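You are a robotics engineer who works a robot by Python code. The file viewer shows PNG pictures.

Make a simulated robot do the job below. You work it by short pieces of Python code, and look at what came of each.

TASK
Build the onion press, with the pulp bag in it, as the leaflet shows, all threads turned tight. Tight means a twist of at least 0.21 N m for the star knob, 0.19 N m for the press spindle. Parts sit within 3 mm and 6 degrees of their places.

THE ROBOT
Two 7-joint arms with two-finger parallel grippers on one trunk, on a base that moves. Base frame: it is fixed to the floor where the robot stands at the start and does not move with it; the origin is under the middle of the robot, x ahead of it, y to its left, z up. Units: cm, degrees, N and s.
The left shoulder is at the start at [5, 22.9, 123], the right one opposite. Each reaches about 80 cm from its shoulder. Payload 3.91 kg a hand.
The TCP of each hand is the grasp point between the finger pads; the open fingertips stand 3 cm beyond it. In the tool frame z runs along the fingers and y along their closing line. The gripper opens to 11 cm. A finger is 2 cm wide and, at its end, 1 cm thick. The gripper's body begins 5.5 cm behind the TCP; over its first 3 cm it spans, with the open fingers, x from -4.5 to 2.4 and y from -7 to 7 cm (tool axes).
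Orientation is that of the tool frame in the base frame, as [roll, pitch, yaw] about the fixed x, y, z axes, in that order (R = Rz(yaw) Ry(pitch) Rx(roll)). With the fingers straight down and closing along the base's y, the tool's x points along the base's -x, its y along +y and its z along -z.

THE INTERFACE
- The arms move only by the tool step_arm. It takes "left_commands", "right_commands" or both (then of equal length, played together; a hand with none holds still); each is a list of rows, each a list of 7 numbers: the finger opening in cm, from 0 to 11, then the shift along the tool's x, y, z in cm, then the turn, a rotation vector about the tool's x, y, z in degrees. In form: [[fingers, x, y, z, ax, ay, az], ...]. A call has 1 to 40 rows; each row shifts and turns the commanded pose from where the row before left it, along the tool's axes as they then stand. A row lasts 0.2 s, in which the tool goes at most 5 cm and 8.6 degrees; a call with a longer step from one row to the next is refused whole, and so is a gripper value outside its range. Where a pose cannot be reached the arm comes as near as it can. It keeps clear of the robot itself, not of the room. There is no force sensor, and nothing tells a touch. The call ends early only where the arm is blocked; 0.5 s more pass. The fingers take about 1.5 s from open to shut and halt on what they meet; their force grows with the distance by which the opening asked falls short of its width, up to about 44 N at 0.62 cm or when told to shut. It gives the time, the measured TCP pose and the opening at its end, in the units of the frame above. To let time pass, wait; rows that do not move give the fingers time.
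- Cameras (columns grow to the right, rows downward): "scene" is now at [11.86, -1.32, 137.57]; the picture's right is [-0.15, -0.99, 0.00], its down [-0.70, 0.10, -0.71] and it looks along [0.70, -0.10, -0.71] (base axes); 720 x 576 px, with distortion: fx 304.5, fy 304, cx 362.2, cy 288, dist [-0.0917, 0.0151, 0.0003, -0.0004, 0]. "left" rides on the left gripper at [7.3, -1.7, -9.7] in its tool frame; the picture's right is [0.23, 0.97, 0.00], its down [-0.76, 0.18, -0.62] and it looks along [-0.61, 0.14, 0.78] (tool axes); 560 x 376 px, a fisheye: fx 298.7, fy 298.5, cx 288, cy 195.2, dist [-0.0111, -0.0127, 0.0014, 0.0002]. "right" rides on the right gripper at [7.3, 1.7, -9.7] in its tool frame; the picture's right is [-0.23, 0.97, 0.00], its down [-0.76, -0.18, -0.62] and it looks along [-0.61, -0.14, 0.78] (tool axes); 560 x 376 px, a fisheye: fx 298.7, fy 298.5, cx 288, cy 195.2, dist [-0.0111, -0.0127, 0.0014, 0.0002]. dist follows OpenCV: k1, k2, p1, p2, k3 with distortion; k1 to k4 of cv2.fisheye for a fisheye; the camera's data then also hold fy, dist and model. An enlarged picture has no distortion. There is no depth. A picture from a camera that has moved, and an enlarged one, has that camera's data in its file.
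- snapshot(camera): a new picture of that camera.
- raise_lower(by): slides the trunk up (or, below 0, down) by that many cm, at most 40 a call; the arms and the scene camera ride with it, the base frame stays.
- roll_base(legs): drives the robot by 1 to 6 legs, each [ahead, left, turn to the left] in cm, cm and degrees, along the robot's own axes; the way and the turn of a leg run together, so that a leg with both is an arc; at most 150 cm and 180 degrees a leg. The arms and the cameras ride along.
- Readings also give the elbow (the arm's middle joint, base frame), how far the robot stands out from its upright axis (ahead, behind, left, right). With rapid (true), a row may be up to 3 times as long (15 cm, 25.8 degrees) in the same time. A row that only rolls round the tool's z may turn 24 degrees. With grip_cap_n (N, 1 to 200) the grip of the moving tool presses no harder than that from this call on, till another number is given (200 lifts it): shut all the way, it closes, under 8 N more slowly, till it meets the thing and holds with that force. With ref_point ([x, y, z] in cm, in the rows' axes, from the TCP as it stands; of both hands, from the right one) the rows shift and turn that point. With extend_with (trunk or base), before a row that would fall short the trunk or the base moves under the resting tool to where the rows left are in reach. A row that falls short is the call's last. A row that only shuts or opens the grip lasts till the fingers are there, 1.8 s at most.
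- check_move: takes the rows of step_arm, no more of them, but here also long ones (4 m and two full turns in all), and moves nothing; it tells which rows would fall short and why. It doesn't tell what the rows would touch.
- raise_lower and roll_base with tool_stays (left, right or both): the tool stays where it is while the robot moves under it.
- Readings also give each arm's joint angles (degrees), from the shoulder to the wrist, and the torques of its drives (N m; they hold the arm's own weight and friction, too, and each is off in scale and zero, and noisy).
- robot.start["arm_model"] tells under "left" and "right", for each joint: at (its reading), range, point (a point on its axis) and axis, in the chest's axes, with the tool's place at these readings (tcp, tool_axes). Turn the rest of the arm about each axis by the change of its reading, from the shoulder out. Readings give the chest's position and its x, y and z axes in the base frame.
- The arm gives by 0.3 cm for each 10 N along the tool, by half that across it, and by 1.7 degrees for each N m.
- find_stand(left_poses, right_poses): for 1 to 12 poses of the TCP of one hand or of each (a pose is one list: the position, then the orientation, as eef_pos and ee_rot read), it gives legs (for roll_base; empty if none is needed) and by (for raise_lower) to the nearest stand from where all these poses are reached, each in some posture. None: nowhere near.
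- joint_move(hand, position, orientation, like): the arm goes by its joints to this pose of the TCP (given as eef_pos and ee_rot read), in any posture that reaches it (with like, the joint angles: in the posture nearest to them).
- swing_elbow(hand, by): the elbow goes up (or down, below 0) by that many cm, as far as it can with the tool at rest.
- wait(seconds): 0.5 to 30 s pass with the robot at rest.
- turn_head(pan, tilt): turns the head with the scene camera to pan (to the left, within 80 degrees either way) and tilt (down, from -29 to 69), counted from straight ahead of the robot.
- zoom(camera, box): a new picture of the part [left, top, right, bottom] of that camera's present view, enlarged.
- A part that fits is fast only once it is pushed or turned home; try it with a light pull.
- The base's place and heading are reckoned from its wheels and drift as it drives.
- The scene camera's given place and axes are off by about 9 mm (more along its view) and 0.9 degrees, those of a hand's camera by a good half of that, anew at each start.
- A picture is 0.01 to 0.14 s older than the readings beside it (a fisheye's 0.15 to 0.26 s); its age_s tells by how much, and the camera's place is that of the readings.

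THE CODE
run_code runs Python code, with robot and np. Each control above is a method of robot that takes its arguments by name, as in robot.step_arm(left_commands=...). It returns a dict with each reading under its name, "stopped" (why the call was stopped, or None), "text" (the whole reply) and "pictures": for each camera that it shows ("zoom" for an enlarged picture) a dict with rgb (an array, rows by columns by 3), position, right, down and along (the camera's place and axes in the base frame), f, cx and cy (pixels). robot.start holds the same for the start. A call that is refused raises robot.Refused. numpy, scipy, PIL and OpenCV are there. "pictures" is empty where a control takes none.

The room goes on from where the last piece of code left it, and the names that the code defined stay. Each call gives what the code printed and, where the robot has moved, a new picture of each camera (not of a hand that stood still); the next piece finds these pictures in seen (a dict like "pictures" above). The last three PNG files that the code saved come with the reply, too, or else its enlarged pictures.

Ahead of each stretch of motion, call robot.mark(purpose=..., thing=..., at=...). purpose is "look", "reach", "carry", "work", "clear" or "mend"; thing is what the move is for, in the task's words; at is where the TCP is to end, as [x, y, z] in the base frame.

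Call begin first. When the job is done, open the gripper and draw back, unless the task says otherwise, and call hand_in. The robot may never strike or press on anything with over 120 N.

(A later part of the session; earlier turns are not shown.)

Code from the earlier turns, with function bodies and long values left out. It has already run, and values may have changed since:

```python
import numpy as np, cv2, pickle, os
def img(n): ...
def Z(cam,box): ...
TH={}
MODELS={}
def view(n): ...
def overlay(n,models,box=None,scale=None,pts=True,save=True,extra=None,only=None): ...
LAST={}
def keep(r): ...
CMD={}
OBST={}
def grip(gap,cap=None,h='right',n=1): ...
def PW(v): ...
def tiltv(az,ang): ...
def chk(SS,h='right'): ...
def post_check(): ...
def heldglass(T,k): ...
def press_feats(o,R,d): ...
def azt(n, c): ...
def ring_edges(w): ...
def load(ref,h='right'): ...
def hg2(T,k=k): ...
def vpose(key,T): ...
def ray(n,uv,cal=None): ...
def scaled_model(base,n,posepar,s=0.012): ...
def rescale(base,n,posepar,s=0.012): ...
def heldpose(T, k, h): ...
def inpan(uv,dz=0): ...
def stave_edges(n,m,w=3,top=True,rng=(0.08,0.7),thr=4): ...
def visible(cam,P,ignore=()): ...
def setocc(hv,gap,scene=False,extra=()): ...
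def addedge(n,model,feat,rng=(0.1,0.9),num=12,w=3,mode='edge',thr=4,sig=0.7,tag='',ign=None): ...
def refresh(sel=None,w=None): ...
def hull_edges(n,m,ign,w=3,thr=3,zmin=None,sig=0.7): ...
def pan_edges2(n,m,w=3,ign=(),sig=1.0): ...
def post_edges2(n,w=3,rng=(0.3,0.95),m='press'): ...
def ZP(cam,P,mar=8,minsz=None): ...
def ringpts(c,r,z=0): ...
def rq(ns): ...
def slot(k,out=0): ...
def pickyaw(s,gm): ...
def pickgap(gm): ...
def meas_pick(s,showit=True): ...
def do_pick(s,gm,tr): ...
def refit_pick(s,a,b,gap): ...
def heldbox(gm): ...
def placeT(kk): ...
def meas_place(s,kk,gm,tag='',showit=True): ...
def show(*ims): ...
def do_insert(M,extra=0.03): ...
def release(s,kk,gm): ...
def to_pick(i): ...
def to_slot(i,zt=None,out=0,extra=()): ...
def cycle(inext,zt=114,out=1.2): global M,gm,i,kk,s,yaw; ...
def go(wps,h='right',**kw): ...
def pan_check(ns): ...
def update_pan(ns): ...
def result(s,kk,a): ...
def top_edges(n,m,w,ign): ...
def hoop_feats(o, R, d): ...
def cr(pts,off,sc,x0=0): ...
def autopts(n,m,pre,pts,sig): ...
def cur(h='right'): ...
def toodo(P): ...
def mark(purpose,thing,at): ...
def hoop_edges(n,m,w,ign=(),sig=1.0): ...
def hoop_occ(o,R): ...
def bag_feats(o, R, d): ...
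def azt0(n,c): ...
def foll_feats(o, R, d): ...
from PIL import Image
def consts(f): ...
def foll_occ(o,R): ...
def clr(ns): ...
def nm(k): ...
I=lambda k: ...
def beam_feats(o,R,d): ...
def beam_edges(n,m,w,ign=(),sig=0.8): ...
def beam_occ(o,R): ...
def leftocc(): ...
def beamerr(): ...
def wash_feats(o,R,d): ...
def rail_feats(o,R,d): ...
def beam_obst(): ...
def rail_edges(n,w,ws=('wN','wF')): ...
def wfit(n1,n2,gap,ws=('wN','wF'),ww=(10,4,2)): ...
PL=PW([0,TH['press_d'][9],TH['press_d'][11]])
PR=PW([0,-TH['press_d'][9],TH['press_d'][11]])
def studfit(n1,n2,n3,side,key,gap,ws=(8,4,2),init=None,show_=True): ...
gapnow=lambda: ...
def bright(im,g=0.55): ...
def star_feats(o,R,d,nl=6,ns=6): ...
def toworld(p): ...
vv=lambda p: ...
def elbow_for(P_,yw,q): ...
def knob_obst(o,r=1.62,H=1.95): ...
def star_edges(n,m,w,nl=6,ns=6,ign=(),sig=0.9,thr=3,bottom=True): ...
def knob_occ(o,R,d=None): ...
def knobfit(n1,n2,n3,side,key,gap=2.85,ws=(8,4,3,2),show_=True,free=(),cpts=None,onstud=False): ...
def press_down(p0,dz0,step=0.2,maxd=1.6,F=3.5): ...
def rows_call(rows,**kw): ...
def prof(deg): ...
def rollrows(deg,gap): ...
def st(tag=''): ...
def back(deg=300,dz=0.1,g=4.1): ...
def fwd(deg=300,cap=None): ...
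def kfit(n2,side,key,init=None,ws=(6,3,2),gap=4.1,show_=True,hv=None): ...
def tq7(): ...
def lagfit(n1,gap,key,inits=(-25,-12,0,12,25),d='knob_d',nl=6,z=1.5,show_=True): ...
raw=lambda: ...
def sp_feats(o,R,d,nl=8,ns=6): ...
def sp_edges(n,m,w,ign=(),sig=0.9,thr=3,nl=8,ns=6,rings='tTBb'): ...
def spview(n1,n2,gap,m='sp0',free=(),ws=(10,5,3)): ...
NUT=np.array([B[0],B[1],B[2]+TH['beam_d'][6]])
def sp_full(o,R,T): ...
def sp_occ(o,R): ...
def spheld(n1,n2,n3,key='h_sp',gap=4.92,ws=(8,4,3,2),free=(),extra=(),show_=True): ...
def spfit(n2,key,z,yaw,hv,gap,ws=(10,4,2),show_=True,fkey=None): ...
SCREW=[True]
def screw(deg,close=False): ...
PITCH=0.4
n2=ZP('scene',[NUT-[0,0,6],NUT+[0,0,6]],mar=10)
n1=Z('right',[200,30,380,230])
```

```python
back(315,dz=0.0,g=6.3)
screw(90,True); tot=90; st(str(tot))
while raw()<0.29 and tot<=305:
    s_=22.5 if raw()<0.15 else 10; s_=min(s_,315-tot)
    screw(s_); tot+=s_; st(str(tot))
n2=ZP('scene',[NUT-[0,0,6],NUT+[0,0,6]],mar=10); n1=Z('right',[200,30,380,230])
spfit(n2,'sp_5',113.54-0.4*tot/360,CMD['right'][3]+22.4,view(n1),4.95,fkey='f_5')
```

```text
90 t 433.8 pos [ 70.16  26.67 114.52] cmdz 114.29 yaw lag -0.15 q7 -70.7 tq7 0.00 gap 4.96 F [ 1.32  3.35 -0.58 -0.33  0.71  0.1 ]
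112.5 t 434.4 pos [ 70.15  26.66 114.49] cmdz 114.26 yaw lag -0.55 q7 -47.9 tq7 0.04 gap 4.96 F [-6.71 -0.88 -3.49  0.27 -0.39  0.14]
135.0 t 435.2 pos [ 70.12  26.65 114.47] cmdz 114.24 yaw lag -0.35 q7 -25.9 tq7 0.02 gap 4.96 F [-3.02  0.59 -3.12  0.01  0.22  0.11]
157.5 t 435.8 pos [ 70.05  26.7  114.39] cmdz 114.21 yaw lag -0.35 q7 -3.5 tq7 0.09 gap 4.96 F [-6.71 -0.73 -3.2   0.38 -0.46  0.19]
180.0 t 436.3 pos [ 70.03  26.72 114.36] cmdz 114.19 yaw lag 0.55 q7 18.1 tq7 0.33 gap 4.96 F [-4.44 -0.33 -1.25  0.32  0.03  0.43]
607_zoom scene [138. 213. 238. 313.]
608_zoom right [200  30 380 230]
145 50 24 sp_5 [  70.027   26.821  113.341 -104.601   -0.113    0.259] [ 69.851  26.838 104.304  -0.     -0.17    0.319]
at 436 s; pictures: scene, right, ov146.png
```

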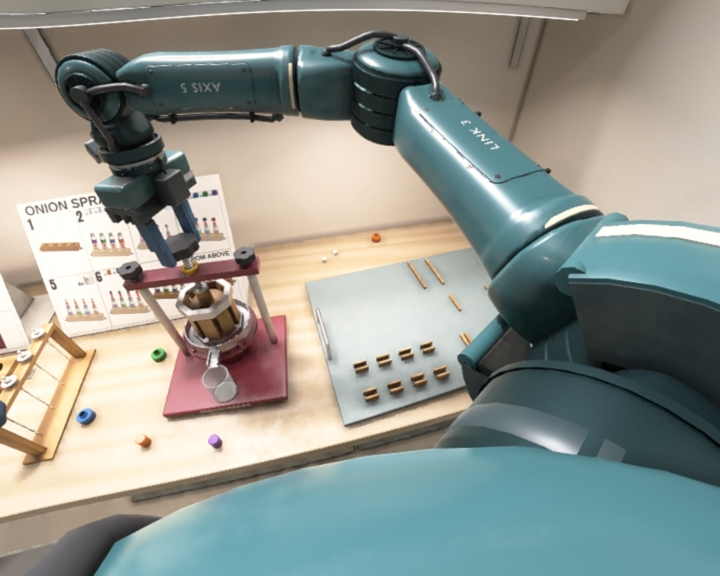

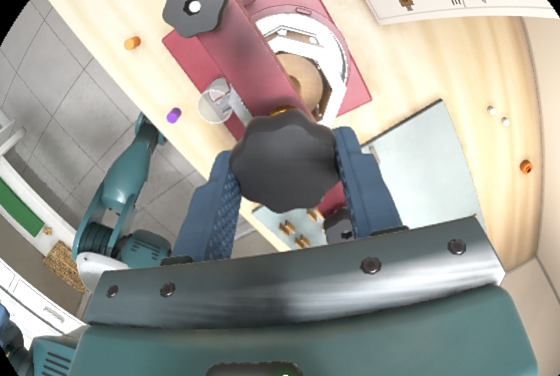

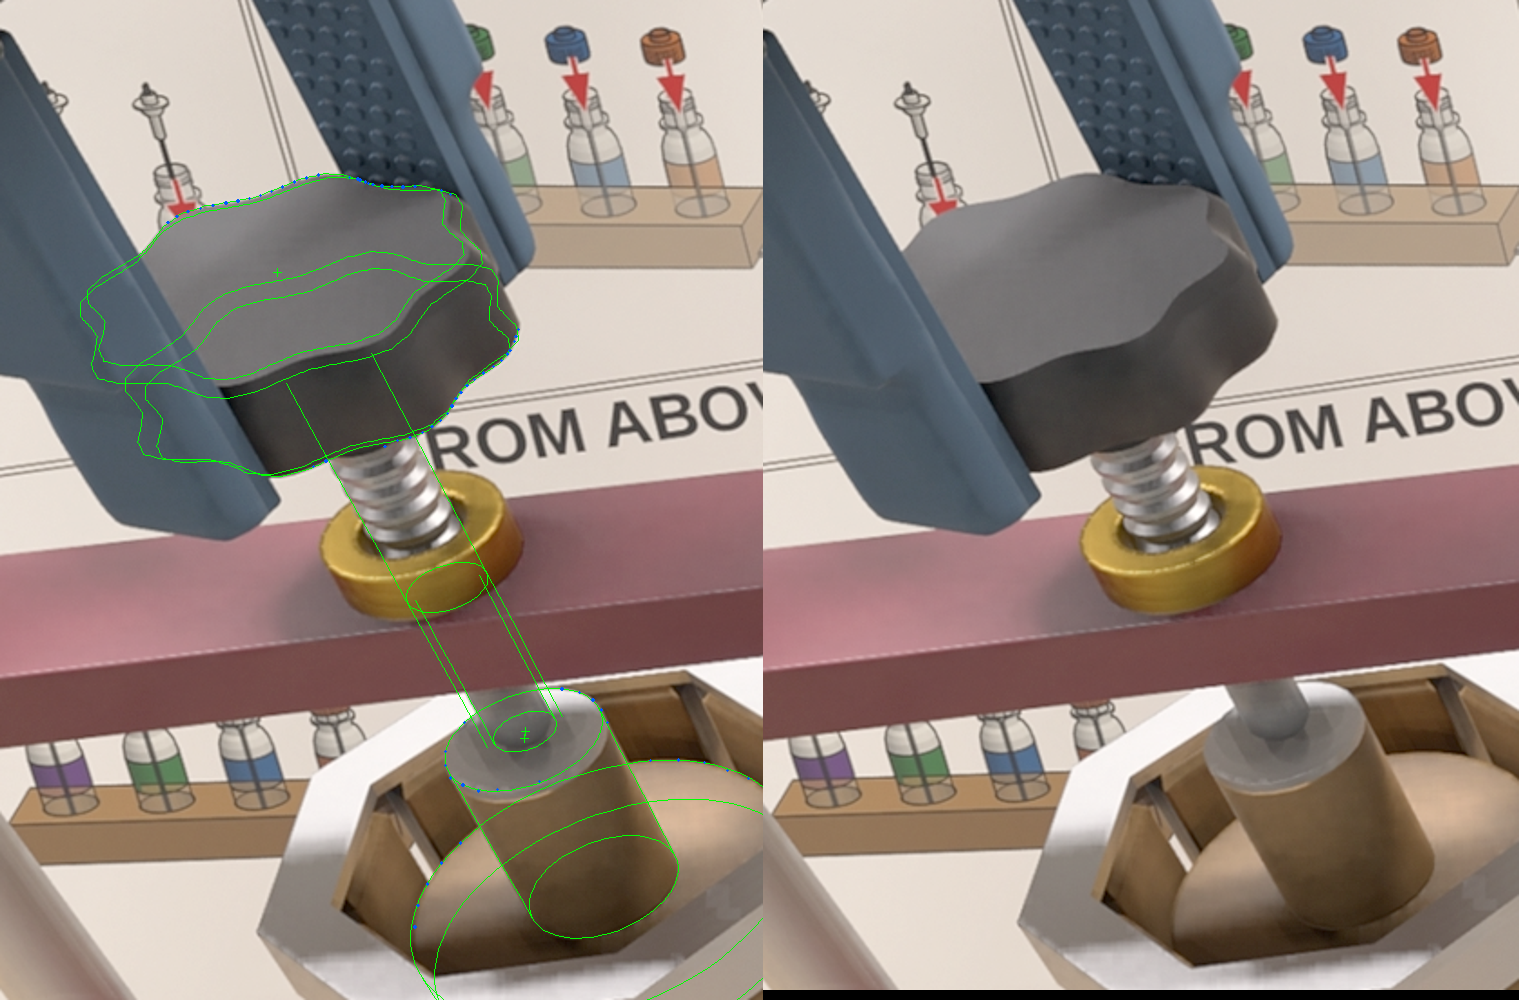

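```python
keep(robot.wait(seconds=0.5)); st('rest')
if raw()<0.27:
    screw(6); st('snug')
assert raw()>=0.27
c=CMD['right'].copy(); end=[55,10,121]
mark('clear','press spindle',end)
grip(6.5)
OBST['spindle']=np.array([np.r_[NUT[0]+2.2*np.cos(a),NUT[1]+2.2*np.sin(a),113.34-z,.5] for a in np.linspace(0,2*np.pi,24,endpoint=False) for z in (.5,1.1)])
go([dict(p=[c[0],c[1],118.6],b=1.2),dict(p=end,gap=8)],minc=0.25,tol=0.6)
nA=ZP('scene',[PW([-12,12,0]),PW([-12,-12,0]),PW([0,11,24]),PW([0,-11,24]),PW([0,0,28])],mar=8)
nB=ZP('scene',[PW([0,11,20]),PW([0,-11,20]),PW([0,0,28])],mar=8)
nC=ZP('scene',[PW([-10,0,0]),PW([0,0,16])],mar=20)
show(Image.fromarray(img(nA)),Image.fromarray(img(nB))); show(Image.fromarray(img(nC)))
```

```text
rest t 436.8 pos [ 70.03  26.72 114.37] cmdz 114.19 yaw lag 0.55 q7 18.1 tq7 0.28 gap 4.96 F [-5.45 -0.36 -1.15  0.18 -0.24  0.36]
t 437.5 pos [ 70.38   26.666 114.5  ] yaw -128.15 zaxis [-0.005 -0.003 -1.   ] gap 6.54 q [106.0, 20.2, -97.4, 72.8, -75.0, 93.0, 18.2] tq [15.58, -0.5, 6.34, -0.6, -0.08, -0.13, -0.01] chest z 123.48 
rows 11 clearance [(('spindle', 'tip-'), (0.5, 0.0)), (('spindle', 'tip+'), (0.63, 0.0)), (('spindle', 'fing-'), (0.64, 0.0))]
t 440.5 pos [ 55.047  10.156 121.31 ] yaw -128.05 zaxis [ 0.002 -0.006 -1.   ] gap 7.99 q [118.3, 54.7, -88.0, 121.1, -62.7, 102.8, 35.9] tq [9.43, -2.77, 5.65, -2.27, -0.03, -0.13, -0.06] chest z 123.48 
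614_zoom scene [103. 226. 299. 420.]
615_zoom scene [117. 209. 271. 309.]
616_zoom scene [164. 273. 264. 412.]
at 441 s; pictures: scene, right, ov147.png, ov148.png
```

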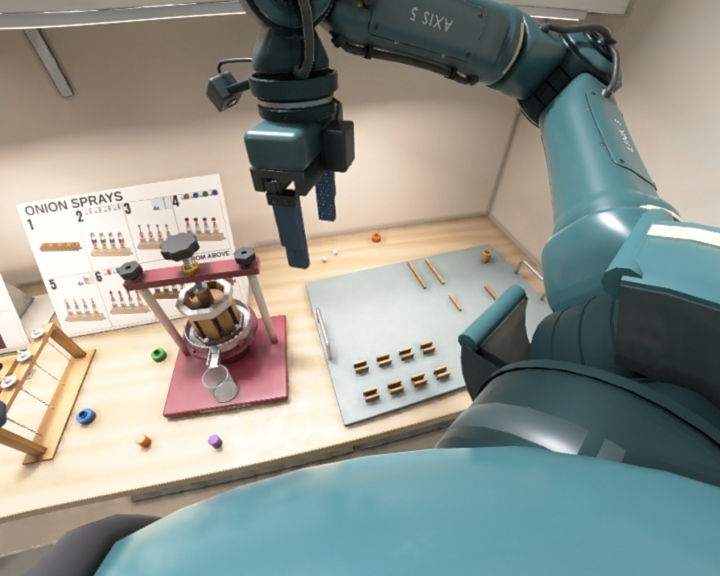

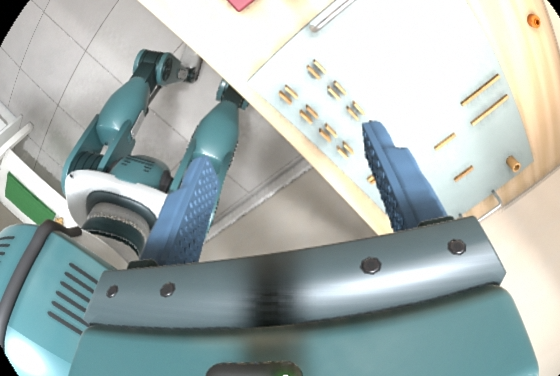

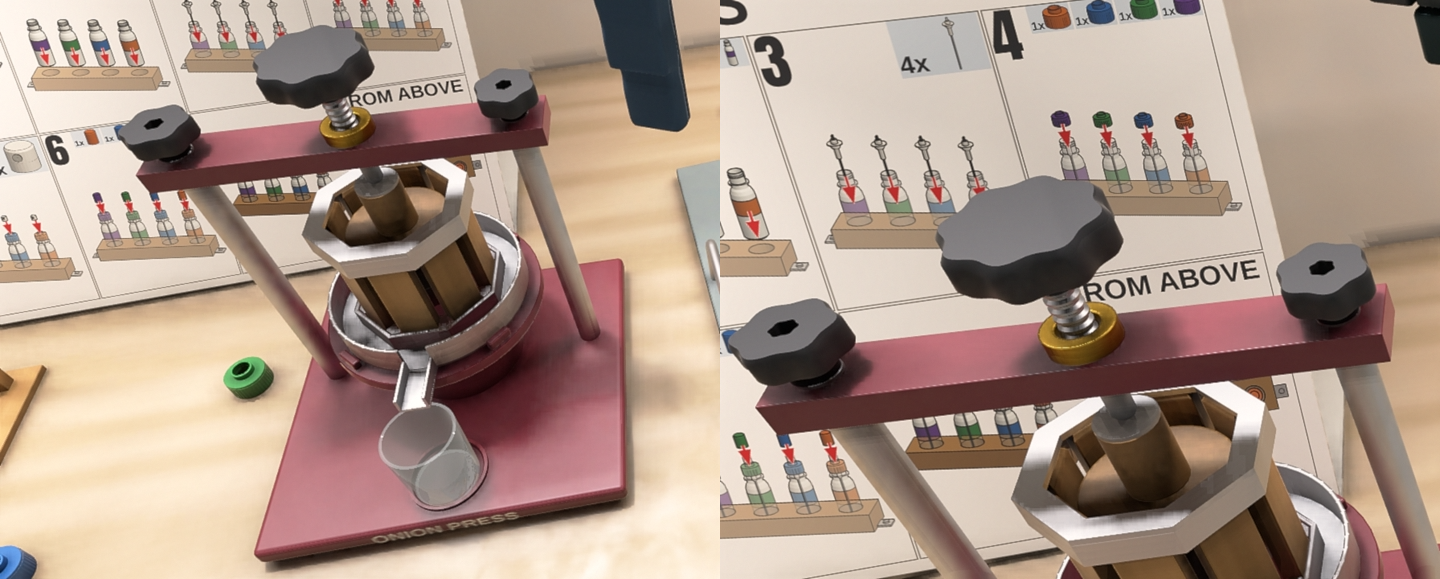

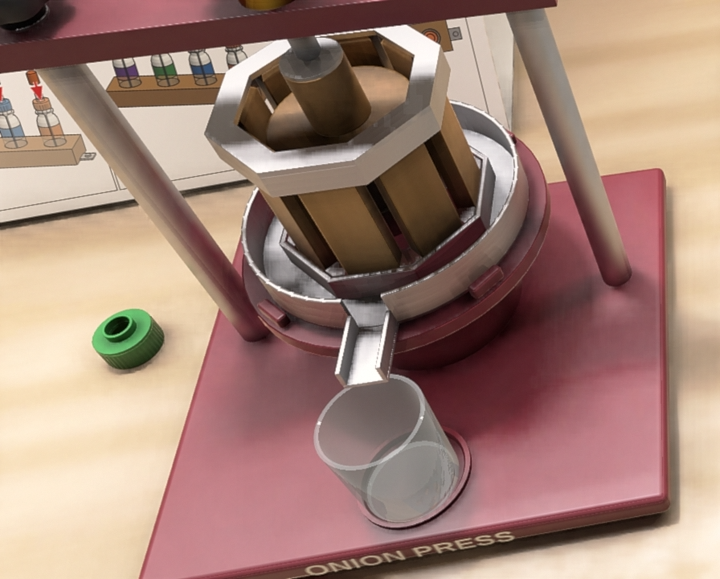

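```python
hv=view(Z('right',[150,0,430,280]))
nL=ZP('scene',[PL],mar=15); nR=ZP('scene',[PR],mar=15); n2=ZP('scene',[NUT-[0,0,6],NUT+[0,0,6]],mar=10)
kfit(nL,'L','kL_f',(110.01,27.1),hv=hv,gap=8,show_=False); kfit(nR,'R','kR_f',(110.03,1),hv=hv,gap=8,show_=False)
spfit(n2,'sp_f',113.34,-104.6,hv,8,fkey='f_f',show_=False)
gk=[k for k in MODELS if 'gl' in k.lower()]; print(gk,[ (k,TH[k].round(3)) for k in TH if 'gl' in k.lower()])
print('ring centre',MODELS['press'](TH)['ringc'][1])
nG=ZP('scene',[MODELS['press'](TH)['ringc'][1],MODELS['press'](TH)['ringc'][1]+[0,0,6]],mar=12)
show(overlay(nC,['press','pan1','hoop1'],save=False,pts=False),overlay(nG,['press']+gk[-1:],save=False,pts=False))
```

```text
618_zoom right [150   0 430 280]
619_zoom scene [ 80. 220. 180. 320.]
620_zoom scene [195. 206. 295. 306.]
621_zoom scene [138. 214. 238. 314.]
52 52 kL_f [ 72.039  35.46  110.013  26.998   0.067  -0.189]
63 48 kR_f [ 67.915  18.335 110.037   1.182  -0.051  -0.122]
148 80 20 sp_f [  70.028   26.809  113.344 -104.83    -0.126    0.165] [ 69.851  26.833 104.301  -0.     -0.173   0.198]
['glass0', 'glass1', 'glassP'] [('glass0', array([ 74.308, -12.34 ,  85.874])), ('glass_d', array([2.064, 5.973, 2.118])), ('gl_d', array([2.05 , 5.52 , 2.198])), ('glass1', array([  79.744,   -5.569,   88.284, -126.259,   -1.716])), ('h_glass', array([ 2.35 , -0.003,  4.134,  1.068,  0.562])), ('h_glass2', array([ 2.309, -0.003,  4.103, -0.022,  0.712])), ('gl_b', array([ 1.909, -0.031])), ('glassP', array([60.729, 29.324, 86.457]))]
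ring centre [60.616 29.158 87.101]
622_zoom scene [170. 331. 270. 431.]
at 441 s; pictures: ov149.png
```

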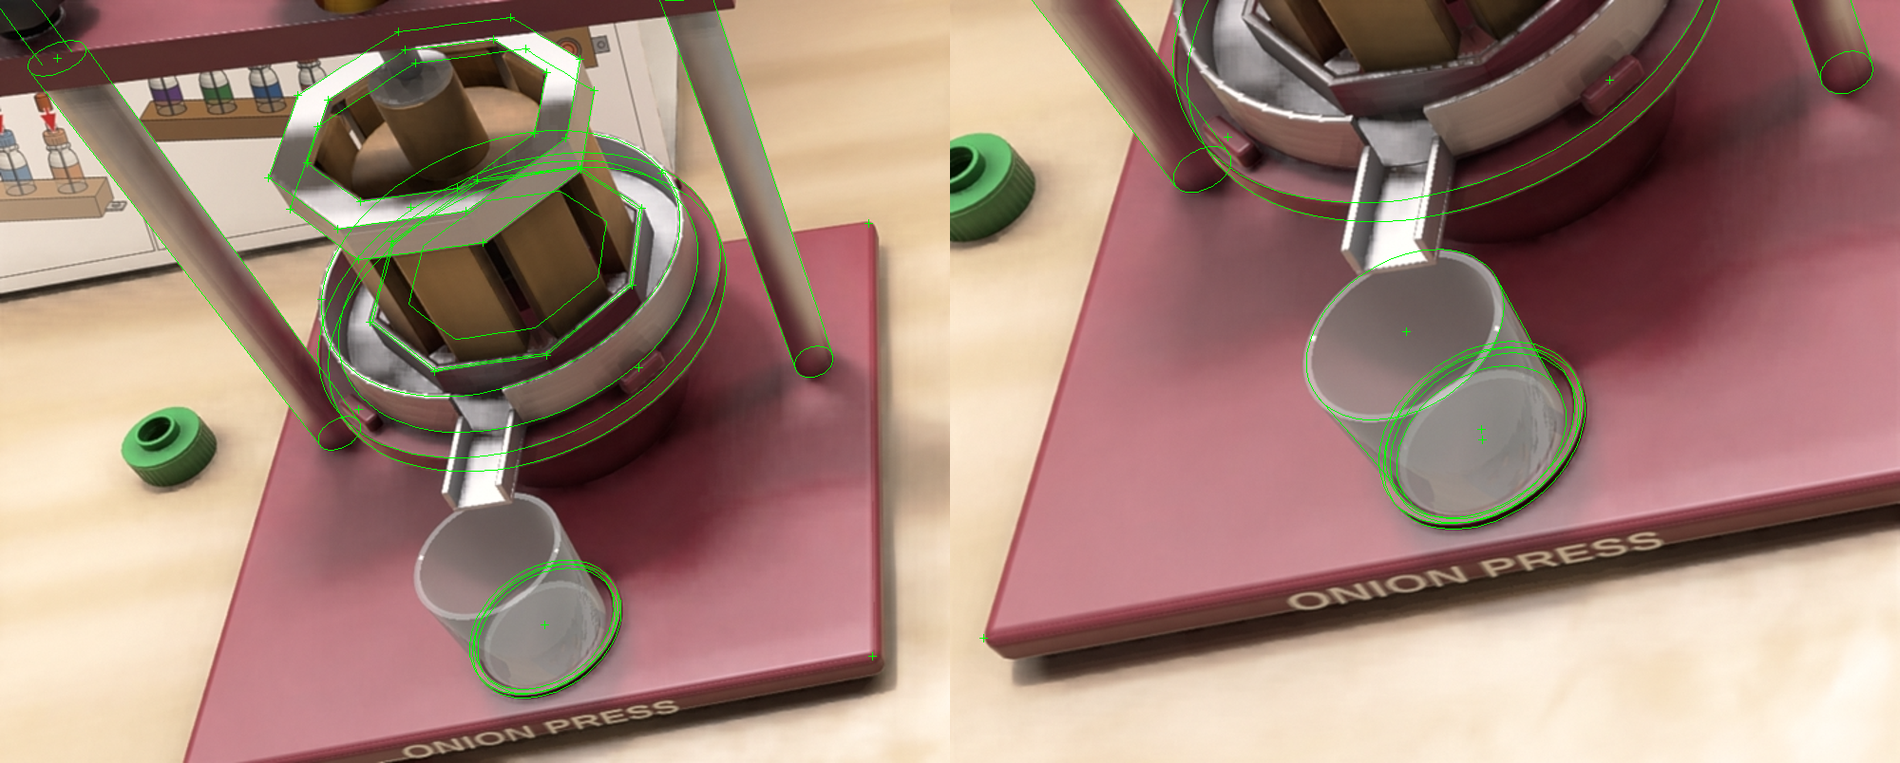

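Request:
hand_in()

```text
Handed in.
```

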